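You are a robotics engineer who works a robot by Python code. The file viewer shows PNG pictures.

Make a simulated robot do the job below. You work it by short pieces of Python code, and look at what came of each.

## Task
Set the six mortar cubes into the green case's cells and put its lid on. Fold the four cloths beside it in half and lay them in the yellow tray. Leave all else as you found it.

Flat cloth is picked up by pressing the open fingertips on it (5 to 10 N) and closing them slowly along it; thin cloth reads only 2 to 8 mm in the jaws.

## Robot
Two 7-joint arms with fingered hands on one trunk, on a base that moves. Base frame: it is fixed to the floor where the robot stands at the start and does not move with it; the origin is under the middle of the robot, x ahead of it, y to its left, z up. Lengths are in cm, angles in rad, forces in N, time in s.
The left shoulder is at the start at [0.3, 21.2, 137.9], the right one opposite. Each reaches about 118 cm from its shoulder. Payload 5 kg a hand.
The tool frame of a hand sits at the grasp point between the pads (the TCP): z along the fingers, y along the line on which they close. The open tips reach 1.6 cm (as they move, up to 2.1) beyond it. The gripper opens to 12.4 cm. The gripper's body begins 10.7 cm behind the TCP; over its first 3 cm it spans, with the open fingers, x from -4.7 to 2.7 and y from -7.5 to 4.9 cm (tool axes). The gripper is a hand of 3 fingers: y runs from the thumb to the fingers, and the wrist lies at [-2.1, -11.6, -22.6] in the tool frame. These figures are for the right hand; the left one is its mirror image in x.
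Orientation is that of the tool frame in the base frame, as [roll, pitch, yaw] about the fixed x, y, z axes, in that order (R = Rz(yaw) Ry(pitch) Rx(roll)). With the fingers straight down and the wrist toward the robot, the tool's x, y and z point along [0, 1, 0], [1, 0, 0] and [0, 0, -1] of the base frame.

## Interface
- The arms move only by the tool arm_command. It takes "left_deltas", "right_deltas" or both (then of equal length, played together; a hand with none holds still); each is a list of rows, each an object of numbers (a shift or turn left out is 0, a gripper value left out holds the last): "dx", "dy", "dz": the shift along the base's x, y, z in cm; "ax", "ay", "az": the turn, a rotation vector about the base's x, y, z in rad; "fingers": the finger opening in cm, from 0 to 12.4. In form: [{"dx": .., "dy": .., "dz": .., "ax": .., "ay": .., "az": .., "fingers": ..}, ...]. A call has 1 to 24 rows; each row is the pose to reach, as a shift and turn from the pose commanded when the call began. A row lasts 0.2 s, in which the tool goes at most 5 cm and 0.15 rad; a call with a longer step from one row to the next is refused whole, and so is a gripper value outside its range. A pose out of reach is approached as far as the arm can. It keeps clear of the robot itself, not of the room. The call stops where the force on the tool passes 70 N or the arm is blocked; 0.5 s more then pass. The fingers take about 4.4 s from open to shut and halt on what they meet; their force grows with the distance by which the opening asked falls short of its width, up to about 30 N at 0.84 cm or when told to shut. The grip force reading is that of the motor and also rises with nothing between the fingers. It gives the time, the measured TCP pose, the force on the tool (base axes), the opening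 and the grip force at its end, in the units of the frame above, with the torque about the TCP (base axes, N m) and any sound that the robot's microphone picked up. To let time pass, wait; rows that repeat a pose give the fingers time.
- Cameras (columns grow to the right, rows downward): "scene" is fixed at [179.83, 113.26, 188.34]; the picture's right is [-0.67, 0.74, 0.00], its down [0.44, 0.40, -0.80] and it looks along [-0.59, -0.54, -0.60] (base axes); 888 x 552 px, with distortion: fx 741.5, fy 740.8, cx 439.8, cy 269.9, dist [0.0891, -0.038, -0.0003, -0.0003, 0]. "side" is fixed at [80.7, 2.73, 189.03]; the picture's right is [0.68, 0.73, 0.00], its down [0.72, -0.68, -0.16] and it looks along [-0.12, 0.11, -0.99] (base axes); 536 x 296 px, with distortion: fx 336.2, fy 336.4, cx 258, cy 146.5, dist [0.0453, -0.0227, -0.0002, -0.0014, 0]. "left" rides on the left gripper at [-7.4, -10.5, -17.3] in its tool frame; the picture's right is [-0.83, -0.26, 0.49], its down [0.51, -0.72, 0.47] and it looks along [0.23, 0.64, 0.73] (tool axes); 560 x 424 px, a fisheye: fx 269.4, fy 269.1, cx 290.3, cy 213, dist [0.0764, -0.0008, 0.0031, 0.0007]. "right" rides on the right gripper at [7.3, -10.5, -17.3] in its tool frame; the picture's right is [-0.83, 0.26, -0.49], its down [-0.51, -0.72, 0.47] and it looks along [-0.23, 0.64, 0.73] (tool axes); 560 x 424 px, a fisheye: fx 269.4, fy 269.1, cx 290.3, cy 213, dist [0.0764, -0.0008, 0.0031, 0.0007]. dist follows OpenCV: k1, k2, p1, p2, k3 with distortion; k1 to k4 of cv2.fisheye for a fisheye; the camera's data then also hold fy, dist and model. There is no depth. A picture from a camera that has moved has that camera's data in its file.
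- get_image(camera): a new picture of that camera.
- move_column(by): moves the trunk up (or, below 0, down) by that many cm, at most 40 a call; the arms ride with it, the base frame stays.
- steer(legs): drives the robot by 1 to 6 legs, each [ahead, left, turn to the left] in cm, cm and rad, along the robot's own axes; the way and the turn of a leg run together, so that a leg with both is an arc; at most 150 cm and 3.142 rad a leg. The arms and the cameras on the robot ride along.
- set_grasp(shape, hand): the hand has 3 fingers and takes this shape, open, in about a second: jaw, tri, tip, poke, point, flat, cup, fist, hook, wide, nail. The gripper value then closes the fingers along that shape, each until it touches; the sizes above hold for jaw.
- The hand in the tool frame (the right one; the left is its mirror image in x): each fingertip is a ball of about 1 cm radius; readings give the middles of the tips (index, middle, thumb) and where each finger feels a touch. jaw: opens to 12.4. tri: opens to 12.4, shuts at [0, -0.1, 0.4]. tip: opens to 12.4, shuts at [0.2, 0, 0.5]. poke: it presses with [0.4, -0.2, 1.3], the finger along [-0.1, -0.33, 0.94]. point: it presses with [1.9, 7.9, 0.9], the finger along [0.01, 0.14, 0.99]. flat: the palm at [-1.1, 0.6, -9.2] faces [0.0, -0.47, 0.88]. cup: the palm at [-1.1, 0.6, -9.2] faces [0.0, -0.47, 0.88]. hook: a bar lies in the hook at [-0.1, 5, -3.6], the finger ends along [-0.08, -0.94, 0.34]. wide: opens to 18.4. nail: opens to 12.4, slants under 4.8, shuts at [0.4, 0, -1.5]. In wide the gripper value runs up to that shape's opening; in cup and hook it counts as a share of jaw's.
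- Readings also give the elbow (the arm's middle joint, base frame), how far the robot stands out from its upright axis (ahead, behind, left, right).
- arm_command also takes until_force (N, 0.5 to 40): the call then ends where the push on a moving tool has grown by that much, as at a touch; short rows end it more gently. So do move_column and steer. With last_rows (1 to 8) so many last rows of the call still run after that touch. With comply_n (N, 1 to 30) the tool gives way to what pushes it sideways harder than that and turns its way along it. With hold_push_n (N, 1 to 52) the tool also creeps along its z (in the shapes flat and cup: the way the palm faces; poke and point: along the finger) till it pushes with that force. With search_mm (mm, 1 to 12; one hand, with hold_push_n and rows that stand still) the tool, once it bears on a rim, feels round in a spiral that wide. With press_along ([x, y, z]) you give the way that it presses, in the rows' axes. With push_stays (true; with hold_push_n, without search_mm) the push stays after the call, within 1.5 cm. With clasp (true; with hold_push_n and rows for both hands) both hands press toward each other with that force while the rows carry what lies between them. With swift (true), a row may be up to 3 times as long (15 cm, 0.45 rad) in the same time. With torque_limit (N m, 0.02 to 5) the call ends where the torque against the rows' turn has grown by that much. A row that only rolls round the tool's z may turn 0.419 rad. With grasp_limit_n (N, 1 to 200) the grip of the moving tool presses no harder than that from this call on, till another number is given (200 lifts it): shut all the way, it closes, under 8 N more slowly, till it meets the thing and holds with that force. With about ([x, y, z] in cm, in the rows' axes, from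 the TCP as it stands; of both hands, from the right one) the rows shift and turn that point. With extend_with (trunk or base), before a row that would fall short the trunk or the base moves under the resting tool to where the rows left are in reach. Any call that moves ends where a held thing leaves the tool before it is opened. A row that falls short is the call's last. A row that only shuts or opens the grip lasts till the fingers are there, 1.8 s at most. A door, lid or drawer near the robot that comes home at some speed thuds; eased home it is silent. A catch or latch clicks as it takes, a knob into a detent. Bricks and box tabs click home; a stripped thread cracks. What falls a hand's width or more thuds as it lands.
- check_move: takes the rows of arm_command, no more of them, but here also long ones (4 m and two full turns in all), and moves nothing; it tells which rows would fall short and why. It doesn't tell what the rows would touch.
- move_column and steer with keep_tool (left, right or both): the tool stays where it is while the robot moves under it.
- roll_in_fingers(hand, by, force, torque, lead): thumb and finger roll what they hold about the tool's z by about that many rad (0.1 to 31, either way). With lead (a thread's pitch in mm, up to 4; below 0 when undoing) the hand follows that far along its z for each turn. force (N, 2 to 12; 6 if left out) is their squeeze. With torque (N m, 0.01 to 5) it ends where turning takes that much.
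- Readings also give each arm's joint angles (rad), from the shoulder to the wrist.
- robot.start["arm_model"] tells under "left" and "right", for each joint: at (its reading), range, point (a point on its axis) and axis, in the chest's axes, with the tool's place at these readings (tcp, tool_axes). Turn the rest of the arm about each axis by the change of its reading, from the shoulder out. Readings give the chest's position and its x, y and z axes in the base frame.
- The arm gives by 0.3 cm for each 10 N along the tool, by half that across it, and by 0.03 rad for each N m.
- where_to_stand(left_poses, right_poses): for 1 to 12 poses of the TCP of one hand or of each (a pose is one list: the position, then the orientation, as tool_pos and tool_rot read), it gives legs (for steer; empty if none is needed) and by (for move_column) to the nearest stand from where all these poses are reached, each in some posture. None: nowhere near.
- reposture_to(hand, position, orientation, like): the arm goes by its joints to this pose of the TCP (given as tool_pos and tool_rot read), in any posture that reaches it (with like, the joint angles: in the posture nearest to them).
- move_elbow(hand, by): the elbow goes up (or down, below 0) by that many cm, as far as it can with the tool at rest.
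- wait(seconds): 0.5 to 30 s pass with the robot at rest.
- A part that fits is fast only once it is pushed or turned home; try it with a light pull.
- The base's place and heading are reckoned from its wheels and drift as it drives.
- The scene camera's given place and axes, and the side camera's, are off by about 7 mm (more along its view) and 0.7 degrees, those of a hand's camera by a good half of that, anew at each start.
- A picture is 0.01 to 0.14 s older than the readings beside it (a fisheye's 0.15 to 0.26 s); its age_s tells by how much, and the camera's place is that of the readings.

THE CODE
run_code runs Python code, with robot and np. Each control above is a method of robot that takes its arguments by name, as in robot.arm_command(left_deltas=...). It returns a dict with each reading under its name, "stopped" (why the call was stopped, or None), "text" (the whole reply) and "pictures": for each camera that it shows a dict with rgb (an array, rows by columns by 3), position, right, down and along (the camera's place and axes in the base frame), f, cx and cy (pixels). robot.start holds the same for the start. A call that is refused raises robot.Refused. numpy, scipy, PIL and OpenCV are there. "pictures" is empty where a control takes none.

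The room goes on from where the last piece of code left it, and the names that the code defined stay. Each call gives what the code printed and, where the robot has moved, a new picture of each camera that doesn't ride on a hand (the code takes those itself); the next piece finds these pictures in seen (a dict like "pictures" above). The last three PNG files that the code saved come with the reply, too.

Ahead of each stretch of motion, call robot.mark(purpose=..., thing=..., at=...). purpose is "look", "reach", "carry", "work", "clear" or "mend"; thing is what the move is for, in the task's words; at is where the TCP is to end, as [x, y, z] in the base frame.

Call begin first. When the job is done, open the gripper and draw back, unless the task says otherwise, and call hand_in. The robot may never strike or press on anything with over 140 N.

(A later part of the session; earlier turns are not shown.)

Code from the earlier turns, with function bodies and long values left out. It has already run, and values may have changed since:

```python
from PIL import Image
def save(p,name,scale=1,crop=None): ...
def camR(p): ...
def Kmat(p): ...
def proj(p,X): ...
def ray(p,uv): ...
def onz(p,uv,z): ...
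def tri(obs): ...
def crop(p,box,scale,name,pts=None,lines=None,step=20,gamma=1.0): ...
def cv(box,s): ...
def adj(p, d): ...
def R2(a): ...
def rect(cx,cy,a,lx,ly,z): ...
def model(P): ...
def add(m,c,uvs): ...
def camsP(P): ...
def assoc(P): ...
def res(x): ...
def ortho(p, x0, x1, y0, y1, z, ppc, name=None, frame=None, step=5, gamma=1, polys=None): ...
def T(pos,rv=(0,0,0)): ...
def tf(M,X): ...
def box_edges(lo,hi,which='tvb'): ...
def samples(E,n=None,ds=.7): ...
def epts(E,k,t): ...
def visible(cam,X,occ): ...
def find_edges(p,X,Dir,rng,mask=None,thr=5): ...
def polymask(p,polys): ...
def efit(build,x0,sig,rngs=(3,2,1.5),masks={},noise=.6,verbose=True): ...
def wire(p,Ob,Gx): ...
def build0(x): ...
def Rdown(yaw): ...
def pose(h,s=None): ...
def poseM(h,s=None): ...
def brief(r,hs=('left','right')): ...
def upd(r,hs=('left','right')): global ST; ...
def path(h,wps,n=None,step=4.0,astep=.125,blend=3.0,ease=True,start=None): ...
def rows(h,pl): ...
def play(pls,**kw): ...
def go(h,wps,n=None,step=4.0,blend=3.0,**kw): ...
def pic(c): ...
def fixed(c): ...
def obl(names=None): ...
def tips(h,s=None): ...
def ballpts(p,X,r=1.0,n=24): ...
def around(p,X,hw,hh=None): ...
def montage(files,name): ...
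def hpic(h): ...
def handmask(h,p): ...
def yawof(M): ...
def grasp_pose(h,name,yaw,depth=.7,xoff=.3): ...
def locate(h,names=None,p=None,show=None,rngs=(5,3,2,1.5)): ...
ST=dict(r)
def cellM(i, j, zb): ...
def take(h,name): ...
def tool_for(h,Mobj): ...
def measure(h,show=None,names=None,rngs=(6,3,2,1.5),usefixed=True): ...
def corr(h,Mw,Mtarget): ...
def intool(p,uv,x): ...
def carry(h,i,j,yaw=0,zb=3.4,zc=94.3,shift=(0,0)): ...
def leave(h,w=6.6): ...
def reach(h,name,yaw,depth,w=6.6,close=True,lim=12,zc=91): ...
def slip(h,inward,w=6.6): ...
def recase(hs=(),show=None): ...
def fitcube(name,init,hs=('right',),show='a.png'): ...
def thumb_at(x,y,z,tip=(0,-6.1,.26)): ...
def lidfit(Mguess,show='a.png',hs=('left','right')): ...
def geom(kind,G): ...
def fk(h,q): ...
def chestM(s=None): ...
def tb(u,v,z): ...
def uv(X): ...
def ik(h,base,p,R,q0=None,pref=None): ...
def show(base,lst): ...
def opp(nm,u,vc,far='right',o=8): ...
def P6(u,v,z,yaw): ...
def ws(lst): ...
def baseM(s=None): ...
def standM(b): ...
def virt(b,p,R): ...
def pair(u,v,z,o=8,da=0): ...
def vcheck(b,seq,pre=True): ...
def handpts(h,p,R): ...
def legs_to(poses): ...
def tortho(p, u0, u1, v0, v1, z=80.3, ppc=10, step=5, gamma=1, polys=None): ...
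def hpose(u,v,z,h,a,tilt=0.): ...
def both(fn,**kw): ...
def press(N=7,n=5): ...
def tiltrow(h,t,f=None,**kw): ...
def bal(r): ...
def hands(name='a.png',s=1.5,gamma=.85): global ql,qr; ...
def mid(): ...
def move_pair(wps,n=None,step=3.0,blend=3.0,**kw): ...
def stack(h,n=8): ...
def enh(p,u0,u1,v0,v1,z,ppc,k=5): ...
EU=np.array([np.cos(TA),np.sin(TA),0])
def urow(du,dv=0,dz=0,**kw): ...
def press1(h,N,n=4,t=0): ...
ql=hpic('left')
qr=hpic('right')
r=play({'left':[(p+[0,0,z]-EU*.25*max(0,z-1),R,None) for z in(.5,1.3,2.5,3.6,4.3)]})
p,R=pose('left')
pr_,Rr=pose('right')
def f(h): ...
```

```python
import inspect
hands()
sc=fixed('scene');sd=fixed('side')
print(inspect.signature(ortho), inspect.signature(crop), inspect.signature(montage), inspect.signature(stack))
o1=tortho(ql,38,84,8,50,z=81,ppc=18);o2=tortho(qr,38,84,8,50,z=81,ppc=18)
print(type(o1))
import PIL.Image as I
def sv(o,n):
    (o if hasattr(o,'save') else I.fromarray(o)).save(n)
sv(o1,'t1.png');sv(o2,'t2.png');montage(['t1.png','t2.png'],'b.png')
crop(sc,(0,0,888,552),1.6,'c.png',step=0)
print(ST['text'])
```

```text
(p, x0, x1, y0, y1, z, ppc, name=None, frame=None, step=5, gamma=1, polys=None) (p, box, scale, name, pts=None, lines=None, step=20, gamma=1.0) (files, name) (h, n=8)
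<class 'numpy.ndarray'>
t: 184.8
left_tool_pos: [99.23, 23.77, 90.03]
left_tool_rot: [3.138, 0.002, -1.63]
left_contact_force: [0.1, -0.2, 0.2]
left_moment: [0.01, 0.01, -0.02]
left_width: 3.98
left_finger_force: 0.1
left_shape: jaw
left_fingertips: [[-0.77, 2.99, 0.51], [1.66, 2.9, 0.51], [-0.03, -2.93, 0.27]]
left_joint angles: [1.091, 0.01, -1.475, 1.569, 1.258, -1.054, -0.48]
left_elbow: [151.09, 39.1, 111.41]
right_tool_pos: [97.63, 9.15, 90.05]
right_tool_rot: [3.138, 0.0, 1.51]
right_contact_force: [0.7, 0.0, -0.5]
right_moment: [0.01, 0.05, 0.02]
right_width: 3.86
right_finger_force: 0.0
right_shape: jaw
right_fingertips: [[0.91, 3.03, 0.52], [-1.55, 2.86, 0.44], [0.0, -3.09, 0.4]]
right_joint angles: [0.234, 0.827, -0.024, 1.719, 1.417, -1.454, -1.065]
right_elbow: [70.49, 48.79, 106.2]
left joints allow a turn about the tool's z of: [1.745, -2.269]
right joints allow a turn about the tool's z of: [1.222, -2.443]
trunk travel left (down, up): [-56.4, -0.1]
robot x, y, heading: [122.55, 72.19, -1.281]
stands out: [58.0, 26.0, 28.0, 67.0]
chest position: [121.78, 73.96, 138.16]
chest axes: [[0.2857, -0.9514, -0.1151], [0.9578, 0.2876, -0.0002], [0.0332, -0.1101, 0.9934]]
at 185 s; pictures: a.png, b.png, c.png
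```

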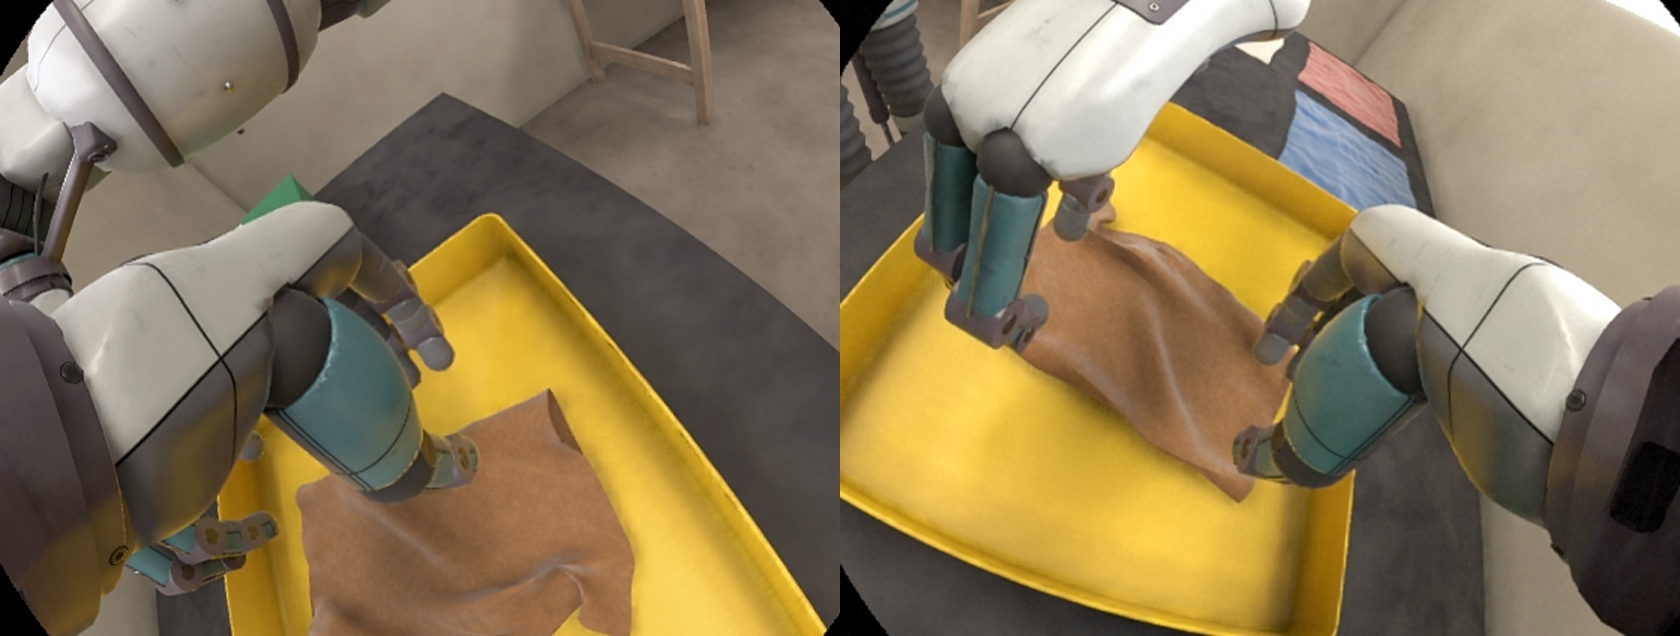

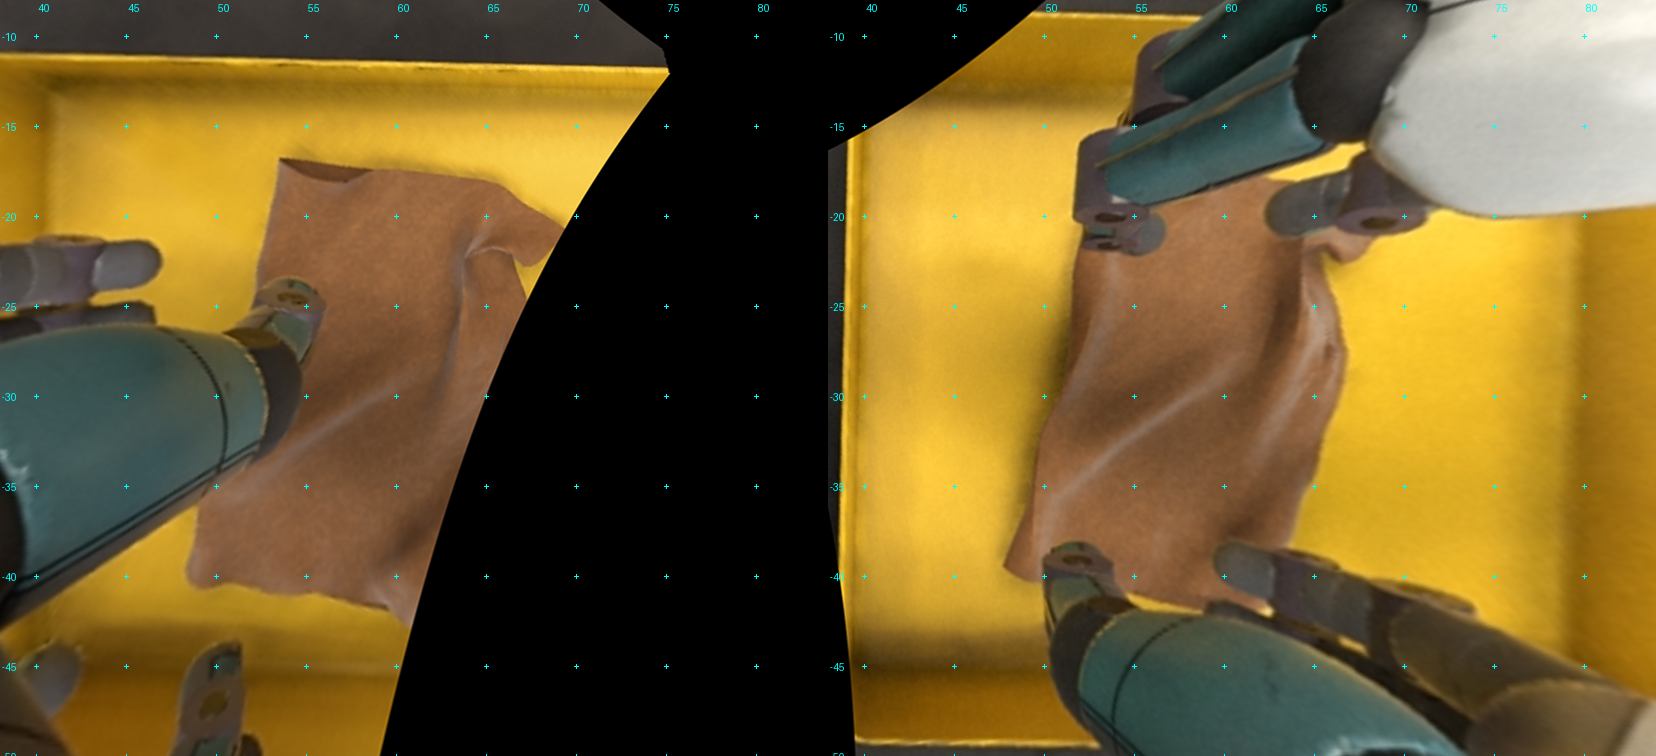

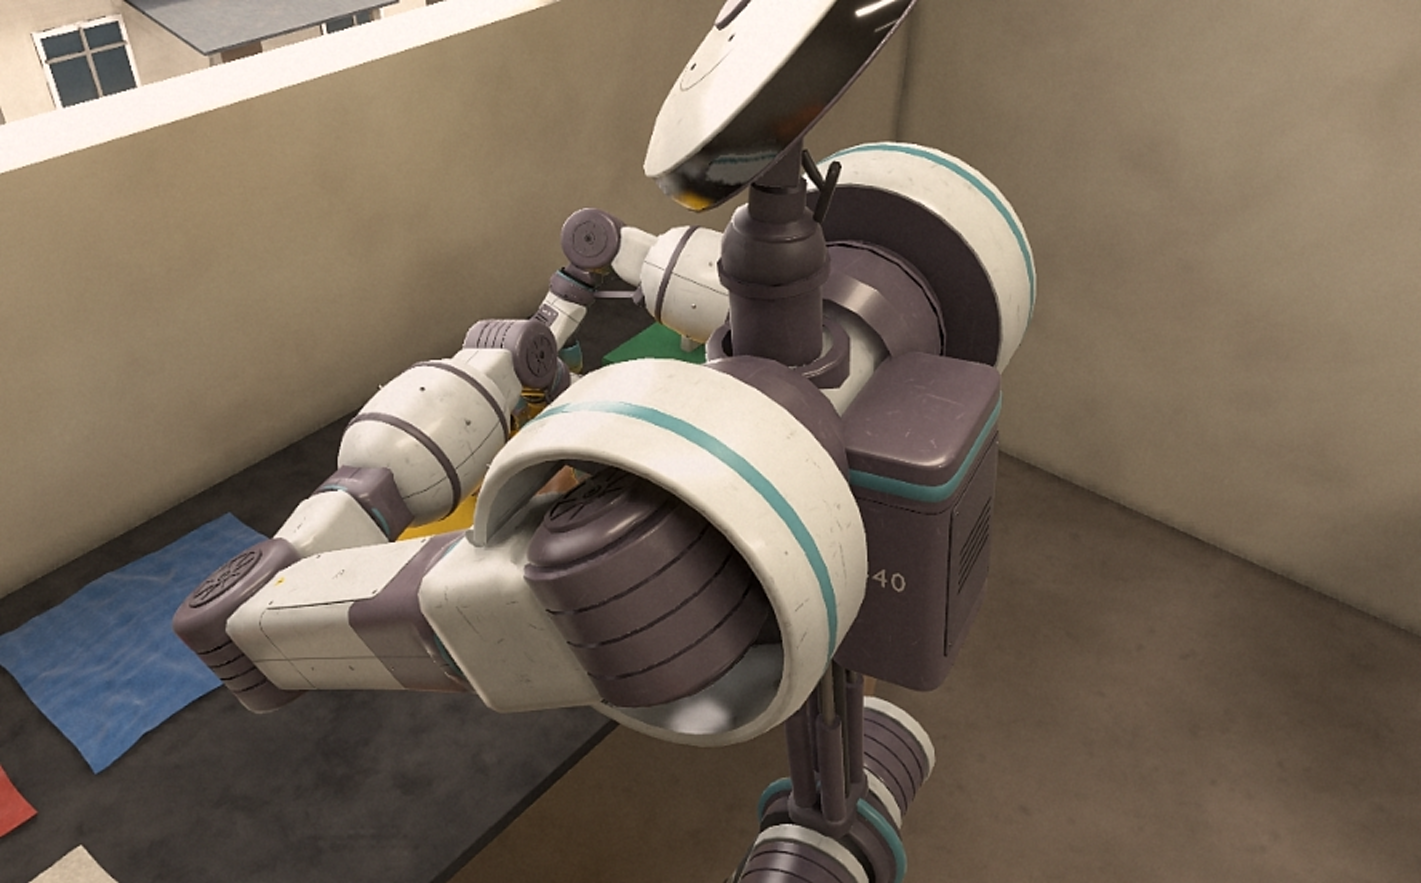

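```python
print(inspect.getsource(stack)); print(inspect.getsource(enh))
names=[n for n,v in globals().items() if callable(v) and getattr(v,'__module__',None)==hpose.__module__]
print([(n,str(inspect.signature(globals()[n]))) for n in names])
crop(ql,(180,240,450,424),5,'a.png',step=20,gamma=.9)
crop(qr,(90,110,330,350),5,'b.png',step=20,gamma=.9)
crop(sd,(0,0,536,296),3,'c.png',step=0)
```

```text
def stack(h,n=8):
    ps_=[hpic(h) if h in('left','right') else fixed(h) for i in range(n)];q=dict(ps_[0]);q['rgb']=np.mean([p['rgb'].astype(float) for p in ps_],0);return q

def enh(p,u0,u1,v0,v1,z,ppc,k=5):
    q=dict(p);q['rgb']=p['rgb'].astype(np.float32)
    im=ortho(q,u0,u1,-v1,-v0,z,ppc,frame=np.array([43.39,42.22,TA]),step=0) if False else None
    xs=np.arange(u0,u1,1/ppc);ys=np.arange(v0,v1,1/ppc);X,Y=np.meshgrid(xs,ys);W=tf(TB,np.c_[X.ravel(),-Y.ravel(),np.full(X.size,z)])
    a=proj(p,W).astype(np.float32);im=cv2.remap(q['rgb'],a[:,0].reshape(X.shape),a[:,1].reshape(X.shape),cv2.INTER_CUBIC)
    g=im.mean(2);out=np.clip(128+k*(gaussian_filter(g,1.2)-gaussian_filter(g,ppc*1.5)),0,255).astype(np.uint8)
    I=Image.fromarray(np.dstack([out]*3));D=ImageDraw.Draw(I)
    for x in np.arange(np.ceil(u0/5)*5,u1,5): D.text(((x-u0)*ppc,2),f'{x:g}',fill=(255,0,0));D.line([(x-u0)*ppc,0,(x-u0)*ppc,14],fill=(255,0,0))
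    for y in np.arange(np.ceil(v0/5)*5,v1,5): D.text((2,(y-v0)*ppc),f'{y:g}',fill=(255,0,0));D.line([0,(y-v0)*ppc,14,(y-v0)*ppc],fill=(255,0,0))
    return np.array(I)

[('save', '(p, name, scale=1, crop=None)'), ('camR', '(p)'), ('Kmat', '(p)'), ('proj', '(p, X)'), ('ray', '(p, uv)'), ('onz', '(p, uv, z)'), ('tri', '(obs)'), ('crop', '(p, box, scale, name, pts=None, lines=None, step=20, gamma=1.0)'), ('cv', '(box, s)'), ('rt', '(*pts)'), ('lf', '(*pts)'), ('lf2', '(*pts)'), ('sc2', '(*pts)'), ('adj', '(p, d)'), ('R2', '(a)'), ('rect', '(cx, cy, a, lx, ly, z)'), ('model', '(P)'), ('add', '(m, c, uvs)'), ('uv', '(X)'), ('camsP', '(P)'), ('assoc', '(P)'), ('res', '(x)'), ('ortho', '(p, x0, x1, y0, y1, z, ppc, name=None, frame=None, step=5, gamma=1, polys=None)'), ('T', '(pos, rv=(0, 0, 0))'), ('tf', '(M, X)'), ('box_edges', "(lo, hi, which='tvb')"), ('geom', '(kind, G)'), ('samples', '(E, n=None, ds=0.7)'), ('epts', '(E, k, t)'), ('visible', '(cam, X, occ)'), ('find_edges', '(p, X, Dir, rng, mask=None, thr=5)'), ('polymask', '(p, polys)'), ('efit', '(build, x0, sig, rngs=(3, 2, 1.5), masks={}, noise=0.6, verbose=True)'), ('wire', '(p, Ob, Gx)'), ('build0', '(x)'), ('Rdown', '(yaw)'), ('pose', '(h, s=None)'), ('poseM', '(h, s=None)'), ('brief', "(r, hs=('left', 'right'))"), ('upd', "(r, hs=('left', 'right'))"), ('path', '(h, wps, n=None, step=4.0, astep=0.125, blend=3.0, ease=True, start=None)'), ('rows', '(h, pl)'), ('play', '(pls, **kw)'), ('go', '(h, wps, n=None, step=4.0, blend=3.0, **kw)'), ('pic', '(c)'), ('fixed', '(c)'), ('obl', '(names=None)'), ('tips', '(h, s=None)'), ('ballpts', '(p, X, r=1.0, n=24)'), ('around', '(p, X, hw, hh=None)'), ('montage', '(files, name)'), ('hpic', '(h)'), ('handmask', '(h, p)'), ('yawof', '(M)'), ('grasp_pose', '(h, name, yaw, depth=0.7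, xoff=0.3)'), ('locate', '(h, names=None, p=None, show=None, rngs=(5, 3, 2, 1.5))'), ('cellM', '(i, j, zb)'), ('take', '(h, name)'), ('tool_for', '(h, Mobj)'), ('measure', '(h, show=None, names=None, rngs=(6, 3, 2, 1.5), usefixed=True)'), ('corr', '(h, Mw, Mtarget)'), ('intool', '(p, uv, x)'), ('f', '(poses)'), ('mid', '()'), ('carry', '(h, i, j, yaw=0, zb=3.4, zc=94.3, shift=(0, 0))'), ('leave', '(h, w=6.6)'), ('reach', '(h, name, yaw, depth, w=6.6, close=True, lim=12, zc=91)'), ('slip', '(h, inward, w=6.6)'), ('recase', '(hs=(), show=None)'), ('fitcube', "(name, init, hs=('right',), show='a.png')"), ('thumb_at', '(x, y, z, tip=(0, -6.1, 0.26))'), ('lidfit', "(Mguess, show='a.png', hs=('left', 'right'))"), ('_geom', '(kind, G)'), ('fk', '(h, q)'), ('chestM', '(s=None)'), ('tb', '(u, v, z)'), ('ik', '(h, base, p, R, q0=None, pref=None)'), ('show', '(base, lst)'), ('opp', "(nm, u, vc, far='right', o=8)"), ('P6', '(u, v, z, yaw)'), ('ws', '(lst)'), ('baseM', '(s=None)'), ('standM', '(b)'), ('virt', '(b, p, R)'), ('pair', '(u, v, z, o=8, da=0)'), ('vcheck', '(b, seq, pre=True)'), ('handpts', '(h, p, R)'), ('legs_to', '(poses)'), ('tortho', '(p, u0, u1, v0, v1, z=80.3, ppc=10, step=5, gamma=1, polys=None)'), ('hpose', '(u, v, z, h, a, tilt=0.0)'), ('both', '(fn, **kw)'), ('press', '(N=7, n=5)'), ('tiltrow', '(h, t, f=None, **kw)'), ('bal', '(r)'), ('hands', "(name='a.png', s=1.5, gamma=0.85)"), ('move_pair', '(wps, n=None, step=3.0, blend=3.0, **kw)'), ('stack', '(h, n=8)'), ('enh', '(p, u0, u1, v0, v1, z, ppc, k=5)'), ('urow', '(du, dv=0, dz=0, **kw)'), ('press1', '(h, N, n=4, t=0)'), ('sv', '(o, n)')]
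at 185 s; pictures: a.png, b.png, c.png
```

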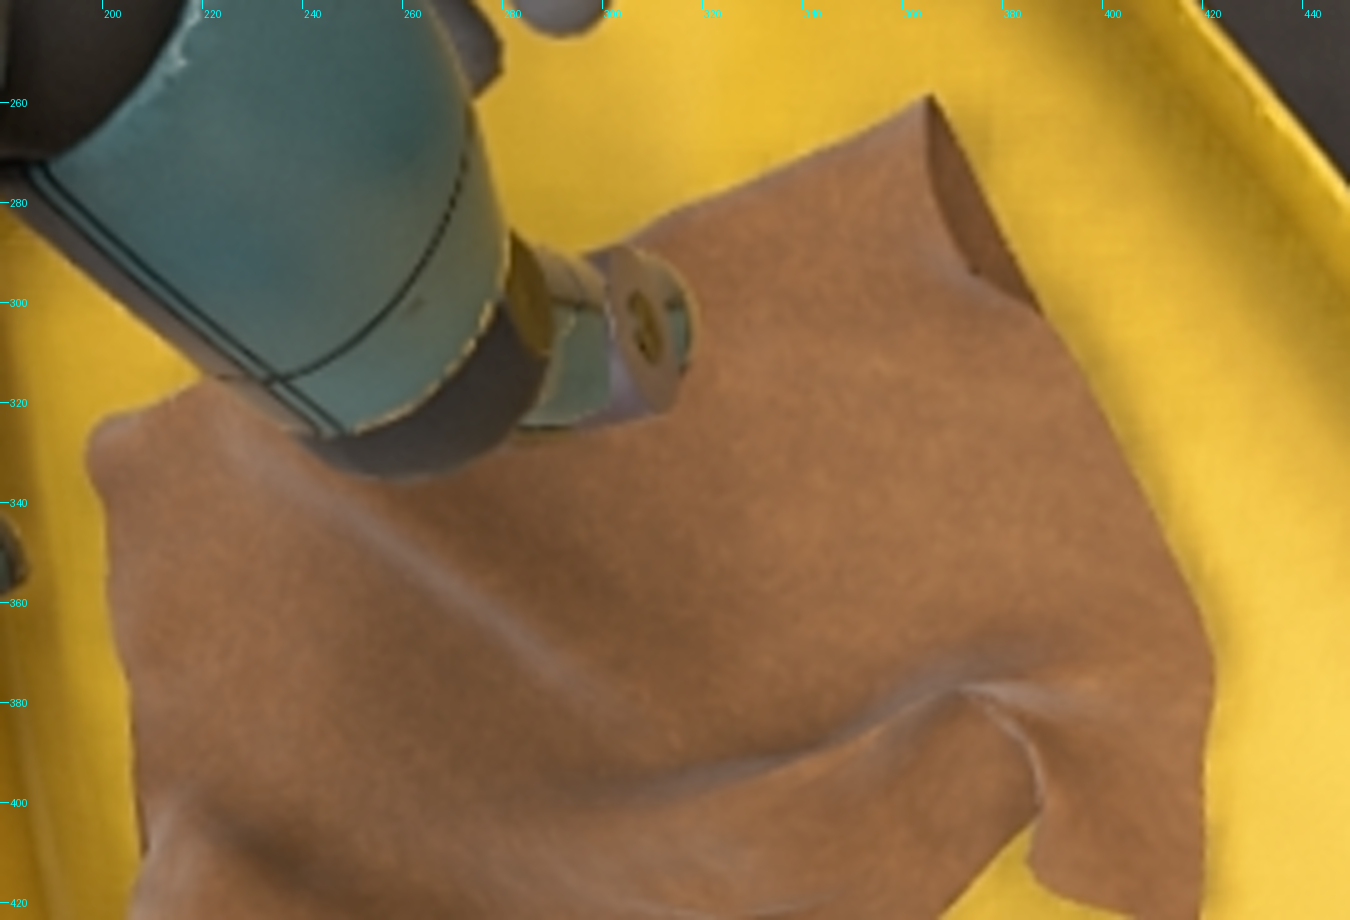

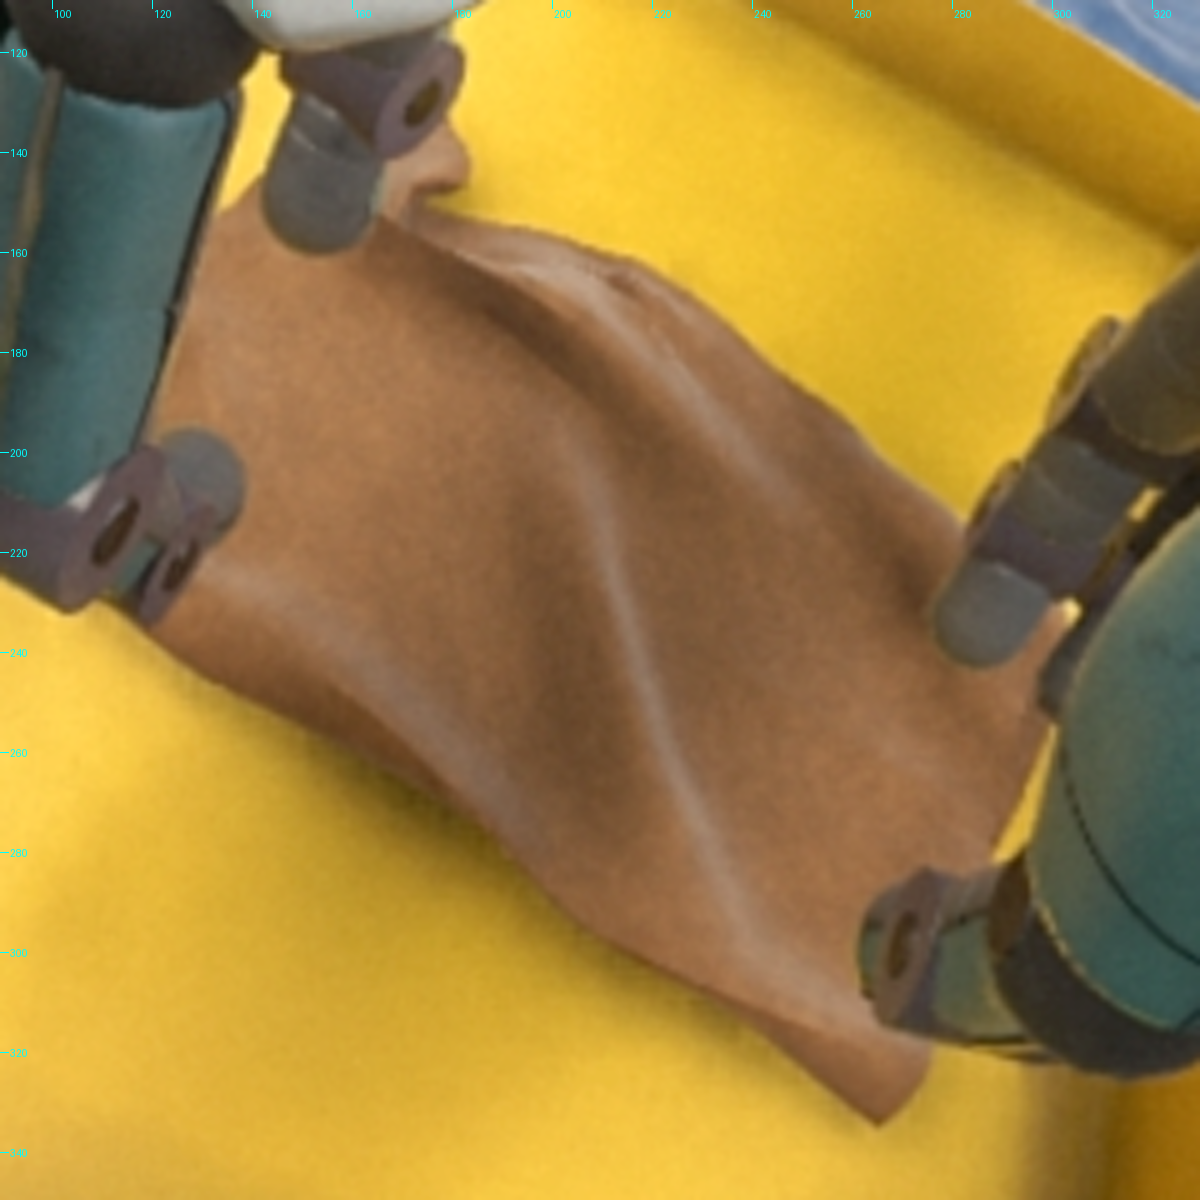

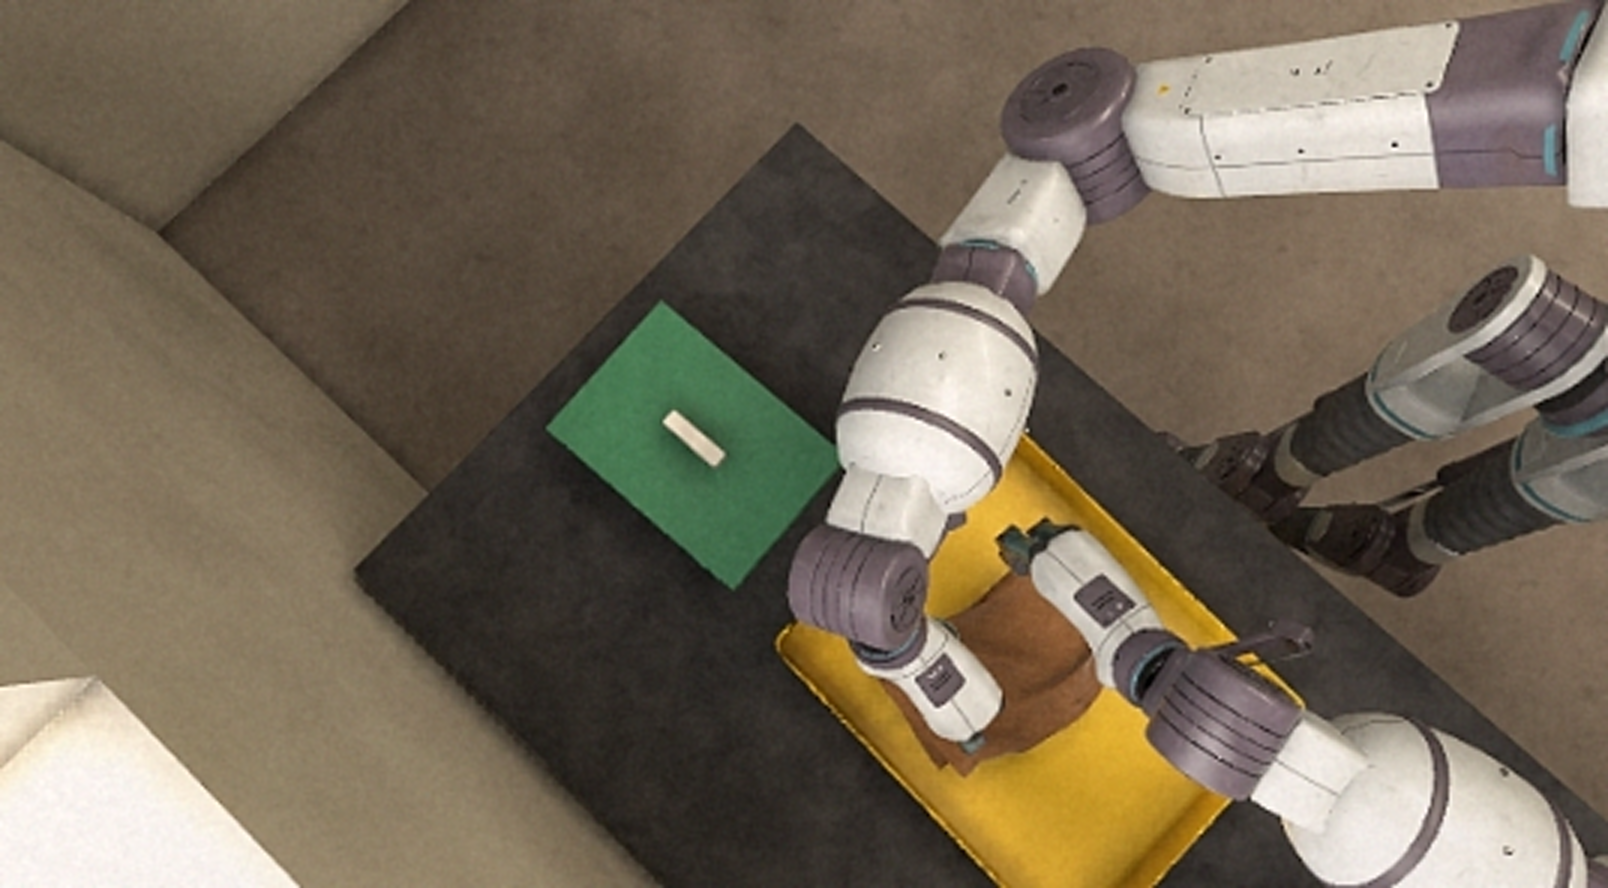

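```python
G={'left':hpose(53.6,21.6,82.9,'left',-.16,.045),'right':hpose(51.0,36.2,82.6,'right',-.16,-.035)}
robot.mark(purpose='mend',thing='orange cloth',at=[float(x) for x in G['left'][0]])
r=both(lambda h:path(h,[(G[h][0]+[0,0,2.5],G[h][1]),(G[h][0],G[h][1])],n=5,step=2.5,blend=1.5))
r=press(6,5);bal(r)
print(uv(pose('left')[0]),uv(pose('right')[0]))
hands()
sv(tortho(ql,42,74,12,46,z=81,ppc=22),'t1.png');sv(tortho(qr,42,74,12,46,z=81,ppc=22),'t2.png');montage(['t1.png','t2.png'],'b.png')
```

```text
t 186.2 stopped None base [122.55, 72.19, -1.281]
  left [98.26, 24.09, 82.84] [-3.098, 0.004, -1.665] F [-0.2, 0.1, -0.3] M [-0.01, -0.02, -0.01] w 3.98 ff 0.1 elb [148.4, 40.01, 109.5] q [1.044, -0.038, -1.543, 1.44, 1.243, -1.012, -0.571]
  right [96.61, 9.38, 82.65] [3.107, 0.002, 1.477] F [0.8, -0.3, -0.4] M [0.04, 0.08, 0.05] w 3.86 ff 0.1 elb [71.9, 51.0, 103.78] q [0.175, 0.768, -0.017, 1.616, 1.393, -1.37, -1.18]
  extra {"left joints allow a turn about the tool's z of": [1.396, -2.094], "right joints allow a turn about the tool's z of": [1.222, -2.269]}
t 187.6 stopped None base [122.55, 72.19, -1.281]
  left [98.2, 24.15, 82.19] [-3.106, 0.002, -1.663] F [-0.1, 0.4, 7.9] M [0.11, 0.24, 0.01] w 3.92 ff 0.0 elb [148.31, 40.3, 109.1] q [1.031, -0.038, -1.543, 1.429, 1.241, -1.0, -0.585]
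  right [96.6, 9.4, 81.79] [3.115, 0.002, 1.476] F [0.2, -0.4, 6.3] M [0.04, 0.29, 0.04] w 3.9 ff 0.1 elb [72.08, 51.0, 103.6] q [0.178, 0.763, -0.028, 1.602, 1.382, -1.363, -1.189]
  extra {'left_mean force': [-0.02, 0.16, 3.05], 'left_touch': [[-1.35, 3.01, 1.55], None, None], 'right_mean force': [0.44, -0.29, 2.26], 'right_touch': [None, None, [0.32, -3.53, 1.58]], "left joints allow a turn about the tool's z of": [1.222, -2.094], "right joints allow a turn about the tool's z of": [1.222, -2.269]}
left tips [[-0.84, 2.94, 0.51], [1.66, 2.9, 0.51], [-0.03, -2.93, 0.27]] F [-0.4  -0.14 -7.9 ] M [-0.25 -0.09 -0.01] centre of push y 3.2
right tips [[0.91, 3.03, 0.52], [-1.55, 2.86, 0.44], [0.0, -3.09, 0.4]] F [-0.39  0.4  -6.29] M [ 0.29  0.01 -0.04] centre of push y -4.6
[[53.54 21.55 82.19]] [[50.99 36.17 81.79]]
at 188 s; pictures: scene, side, a.png, b.png
```

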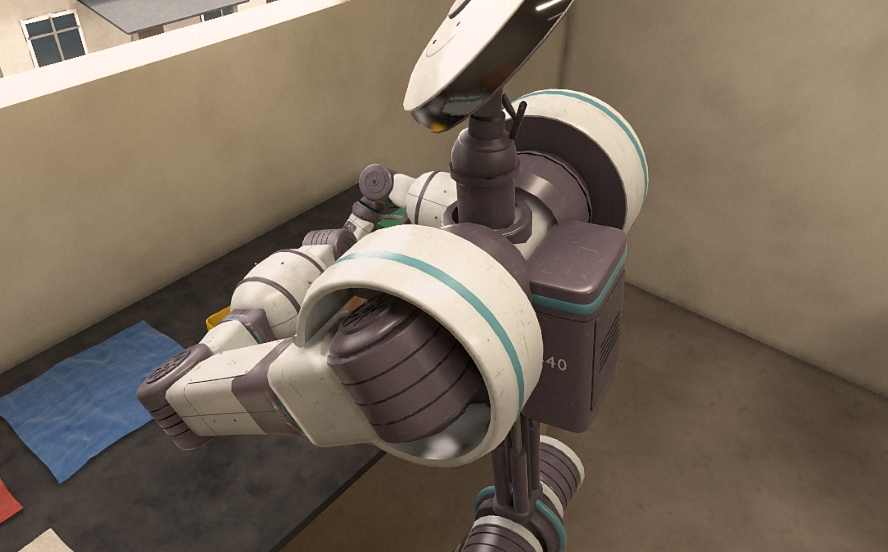

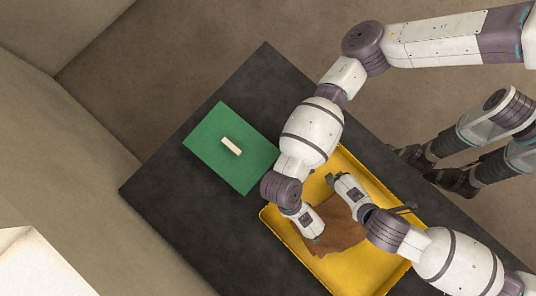

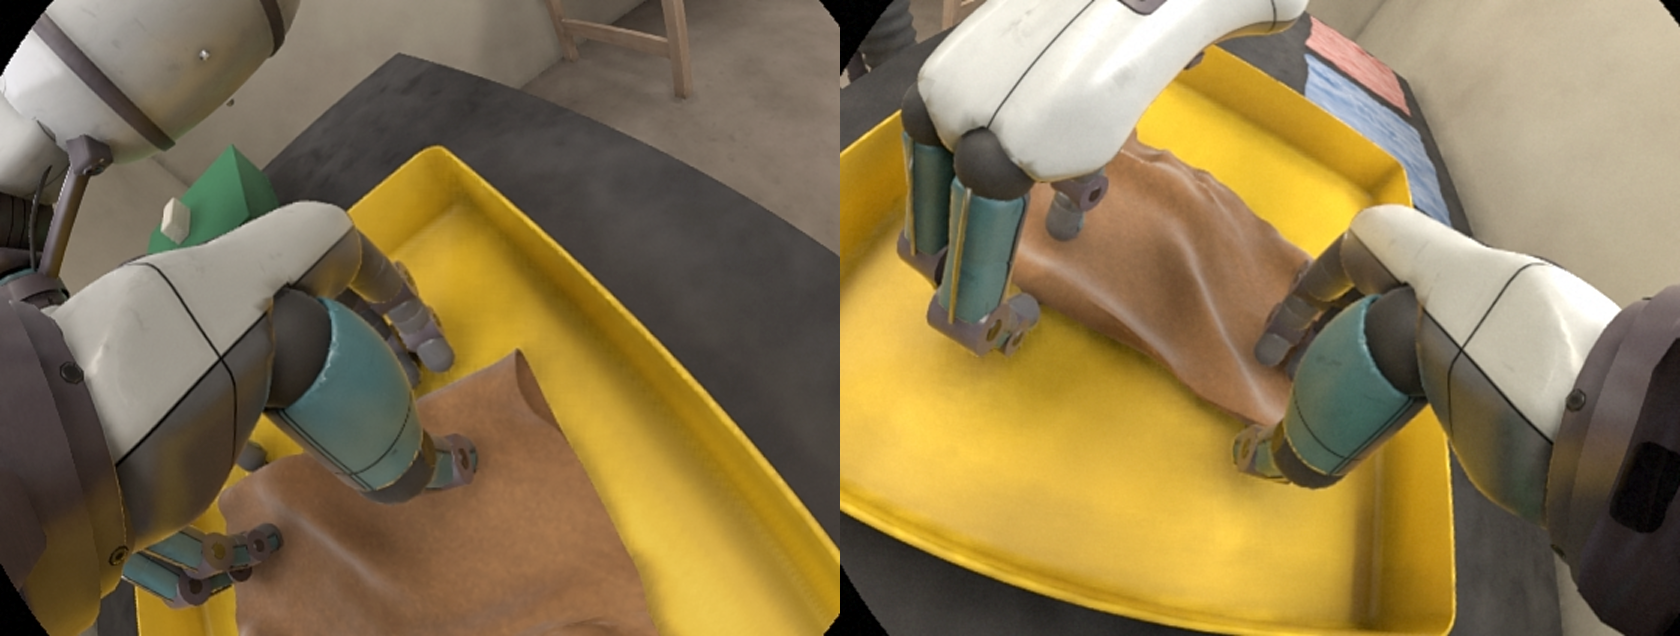

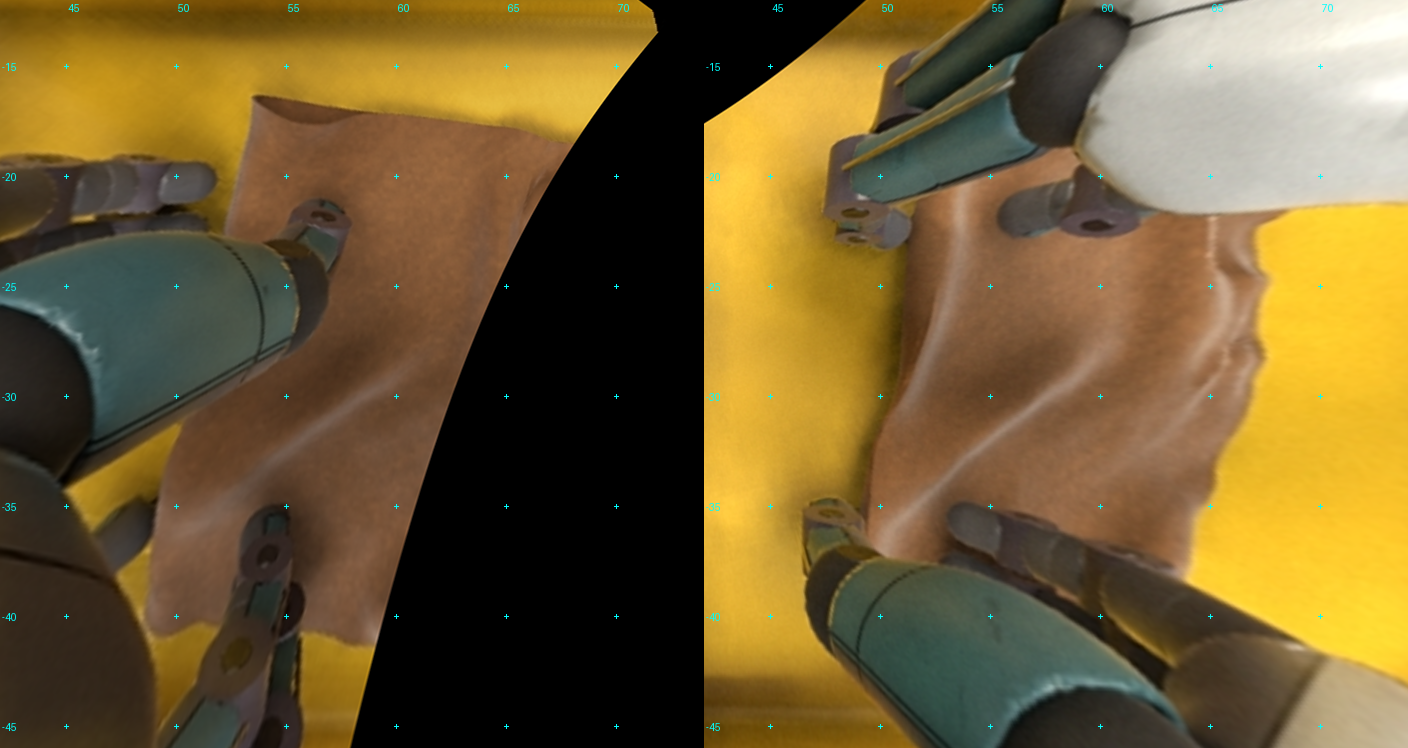

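```python
r=robot.arm_command(left_deltas=[tiltrow('left',-.035)]*4,right_deltas=[tiltrow('right',.035)]*4,hold_push_n=7);upd(r);bal(r)
print(uv(pose('left')[0]),uv(pose('right')[0]))
```

```text
t 192.9 stopped None base [122.55, 72.19, -1.281]
  left [98.25, 24.11, 82.17] [-3.131, 0.0, -1.663] F [-0.7, 0.4, 8.1] M [0.0, -0.3, 0.01] w 3.94 ff 0.1 elb [148.81, 40.71, 108.69] q [1.023, -0.028, -1.534, 1.433, 1.251, -0.984, -0.604]
  right [96.69, 9.31, 81.7] [3.137, 0.003, 1.478] F [0.5, 0.1, 6.9] M [0.01, -0.11, 0.04] w 4.03 ff 0.1 elb [72.1, 50.71, 103.71] q [0.185, 0.766, -0.042, 1.606, 1.363, -1.363, -1.175]
  extra {'left_mean force': [-0.17, 0.39, 7.33], 'right_mean force': [0.56, 0.37, 5.77], 'right_touch': [None, None, [0.5, -3.64, 1.63]], "left joints allow a turn about the tool's z of": [1.396, -2.094], "right joints allow a turn about the tool's z of": [1.222, -2.443]}
left tips [[-0.87, 2.99, 0.55], [1.63, 2.93, 0.5], [-0.02, -2.97, 0.42]] F [-0.33  0.65 -8.11] M [ 0.3  -0.03 -0.01] centre of push y -3.7
right tips [[0.95, 2.83, 0.51], [-1.55, 2.86, 0.44], [0.0, -3.09, 0.4]] F [ 0.13  0.52 -6.9 ] M [-0.11  0.02 -0.04] centre of push y 1.6
[[53.59 21.59 82.17]] [[51.08 36.26 81.7 ]]
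at 193 s; pictures: scene, side
```

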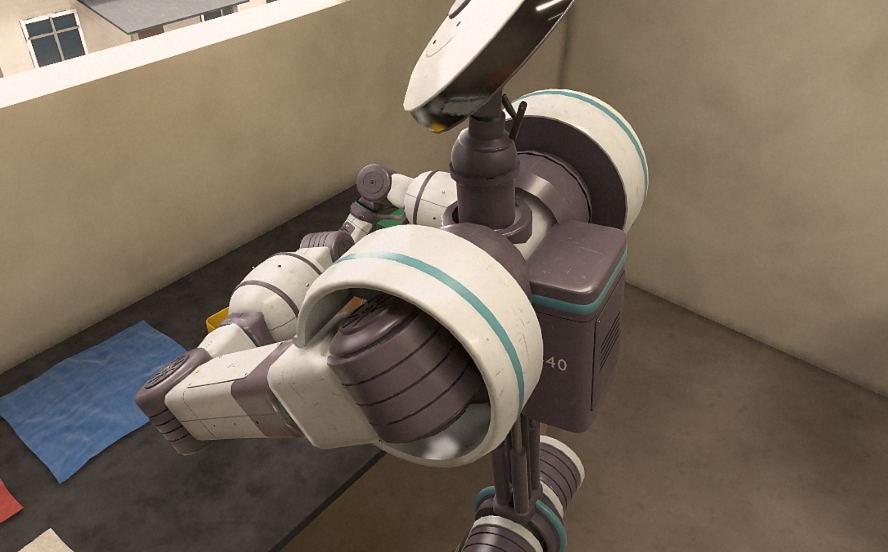

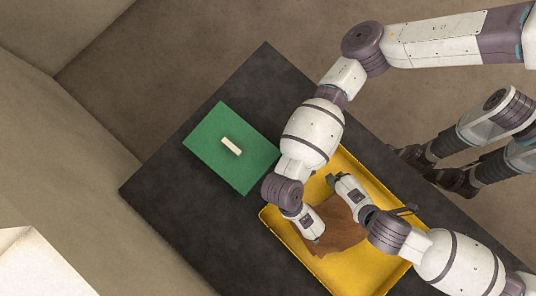

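```python
r=robot.arm_command(left_deltas=[tiltrow('left',.008,0)]*2,right_deltas=[{'fingers':0}]*2,hold_push_n=7);upd(r);bal(r)
hands()
```

```text
t 194.0 stopped None base [122.55, 72.19, -1.281]
  left [98.37, 24.13, 82.16] [-3.126, -0.002, -1.662] F [0.9, -0.4, 6.3] M [-0.04, -0.19, -0.02] w 1.74 ff 0.1 elb [148.8, 40.59, 108.79] q [1.025, -0.026, -1.536, 1.436, 1.246, -0.986, -0.597]
  right [96.76, 9.27, 81.75] [3.136, 0.004, 1.477] F [2.1, -0.2, 6.9] M [0.07, -0.14, 0.01] w 1.86 ff 0.0 elb [72.1, 50.71, 103.71] q [0.187, 0.764, -0.042, 1.607, 1.363, -1.363, -1.175]
  extra {'left_touch': [[-1.49, 1.65, 1.72], None, None], "left joints allow a turn about the tool's z of": [1.396, -2.094], "right joints allow a turn about the tool's z of": [1.222, -2.443]}
left tips [[-0.88, 1.52, 0.5], [1.6, 1.78, 0.51], [0.02, -2.38, 0.42]] F [ 0.33 -1.03 -6.28] M [0.19 0.02 0.02] centre of push y -3.1
right tips [[0.91, 1.82, 0.46], [-1.49, 1.79, 0.5], [0.01, -2.07, 0.42]] F [-0.03  2.15 -6.89] M [-0.13  0.08 -0.01] centre of push y 1.9
at 194 s; pictures: scene, side, a.png
```

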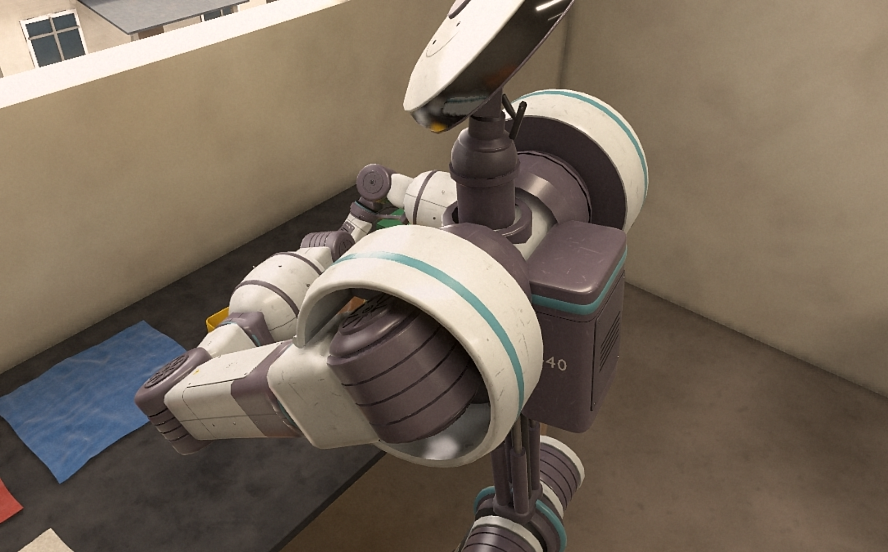

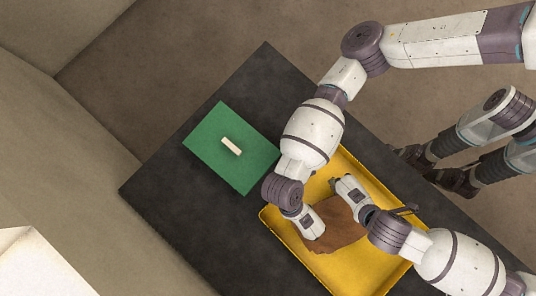

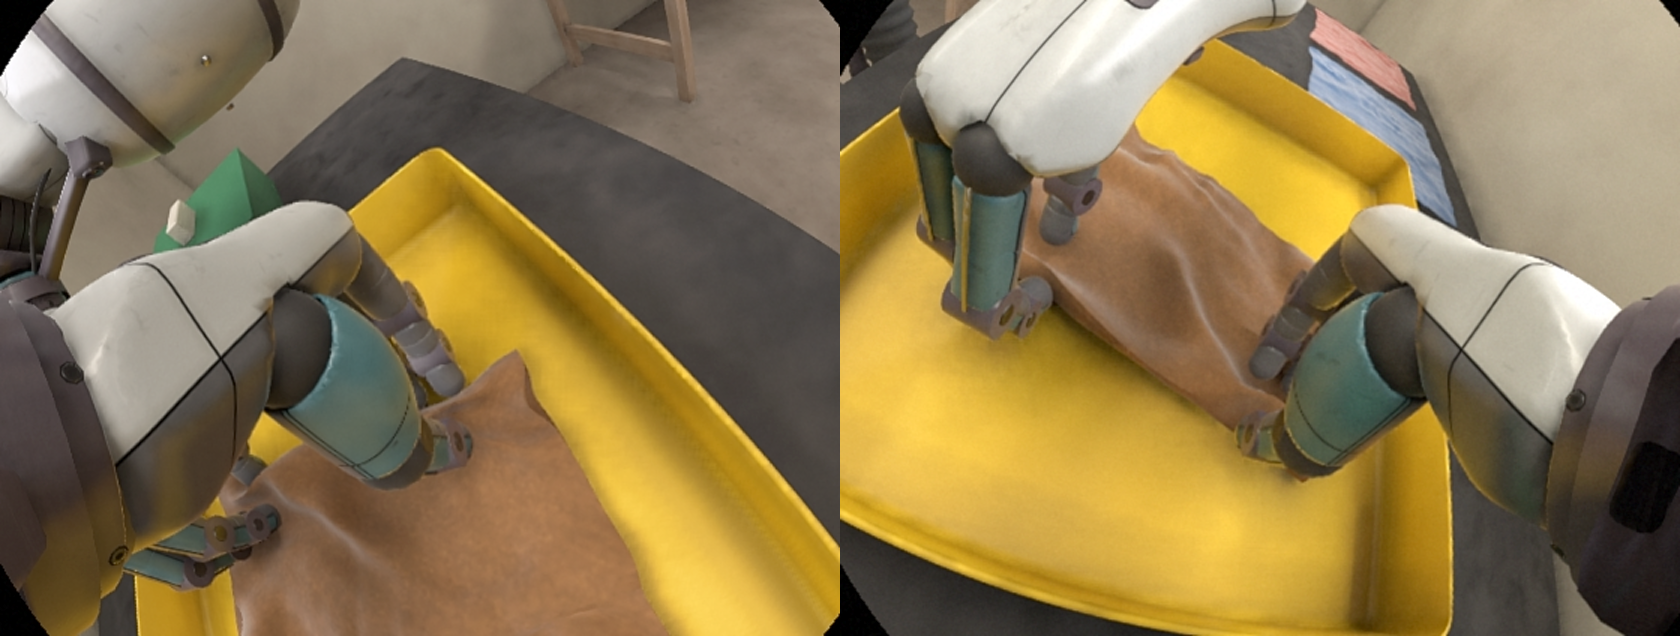

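```python
r=robot.arm_command(left_deltas=[{'fingers':0}]*3,right_deltas=[{'fingers':0}]*3,hold_push_n=6);upd(r);bal(r)
hands()
```

```text
t 196.3 stopped None base [122.55, 72.19, -1.281]
  left [98.29, 24.14, 82.09] [-3.129, -0.003, -1.663] F [0.6, -0.2, 8.3] M [0.04, -0.07, -0.02] w 0.0 ff 20.4 elb [148.79, 40.69, 108.7] q [1.023, -0.026, -1.536, 1.436, 1.246, -0.984, -0.6]
  right [96.65, 9.27, 81.68] [3.14, 0.009, 1.478] F [1.1, -1.0, 6.0] M [-0.02, 0.08, 0.04] w 0.0 ff 20.4 elb [72.1, 50.81, 103.71] q [0.183, 0.766, -0.042, 1.609, 1.358, -1.361, -1.175]
  extra {'left_mean force': [0.05, -0.17, 5.59], 'left_touch': [[-1.29, 0.69, 1.62], None, None], 'right_mean force': [0.94, -0.72, 5.94], 'right_touch': [None, None, [0.45, -1.44, 1.57]], "left joints allow a turn about the tool's z of": [1.396, -2.094], "right joints allow a turn about the tool's z of": [1.222, -2.443]}
left tips [[-0.81, 0.42, 0.58], [1.51, 0.49, 0.35], [0.03, -1.46, 0.24]] F [ 0.17 -0.72 -8.29] M [ 0.07 -0.05  0.02] centre of push y -0.8
right tips [[0.76, 0.86, 0.41], [-1.51, 0.5, 0.45], [0.03, -0.99, 0.26]] F [-0.95  1.2  -5.99] M [ 0.08 -0.03 -0.04] centre of push y -1.3
at 196 s; pictures: scene, side, a.png
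```

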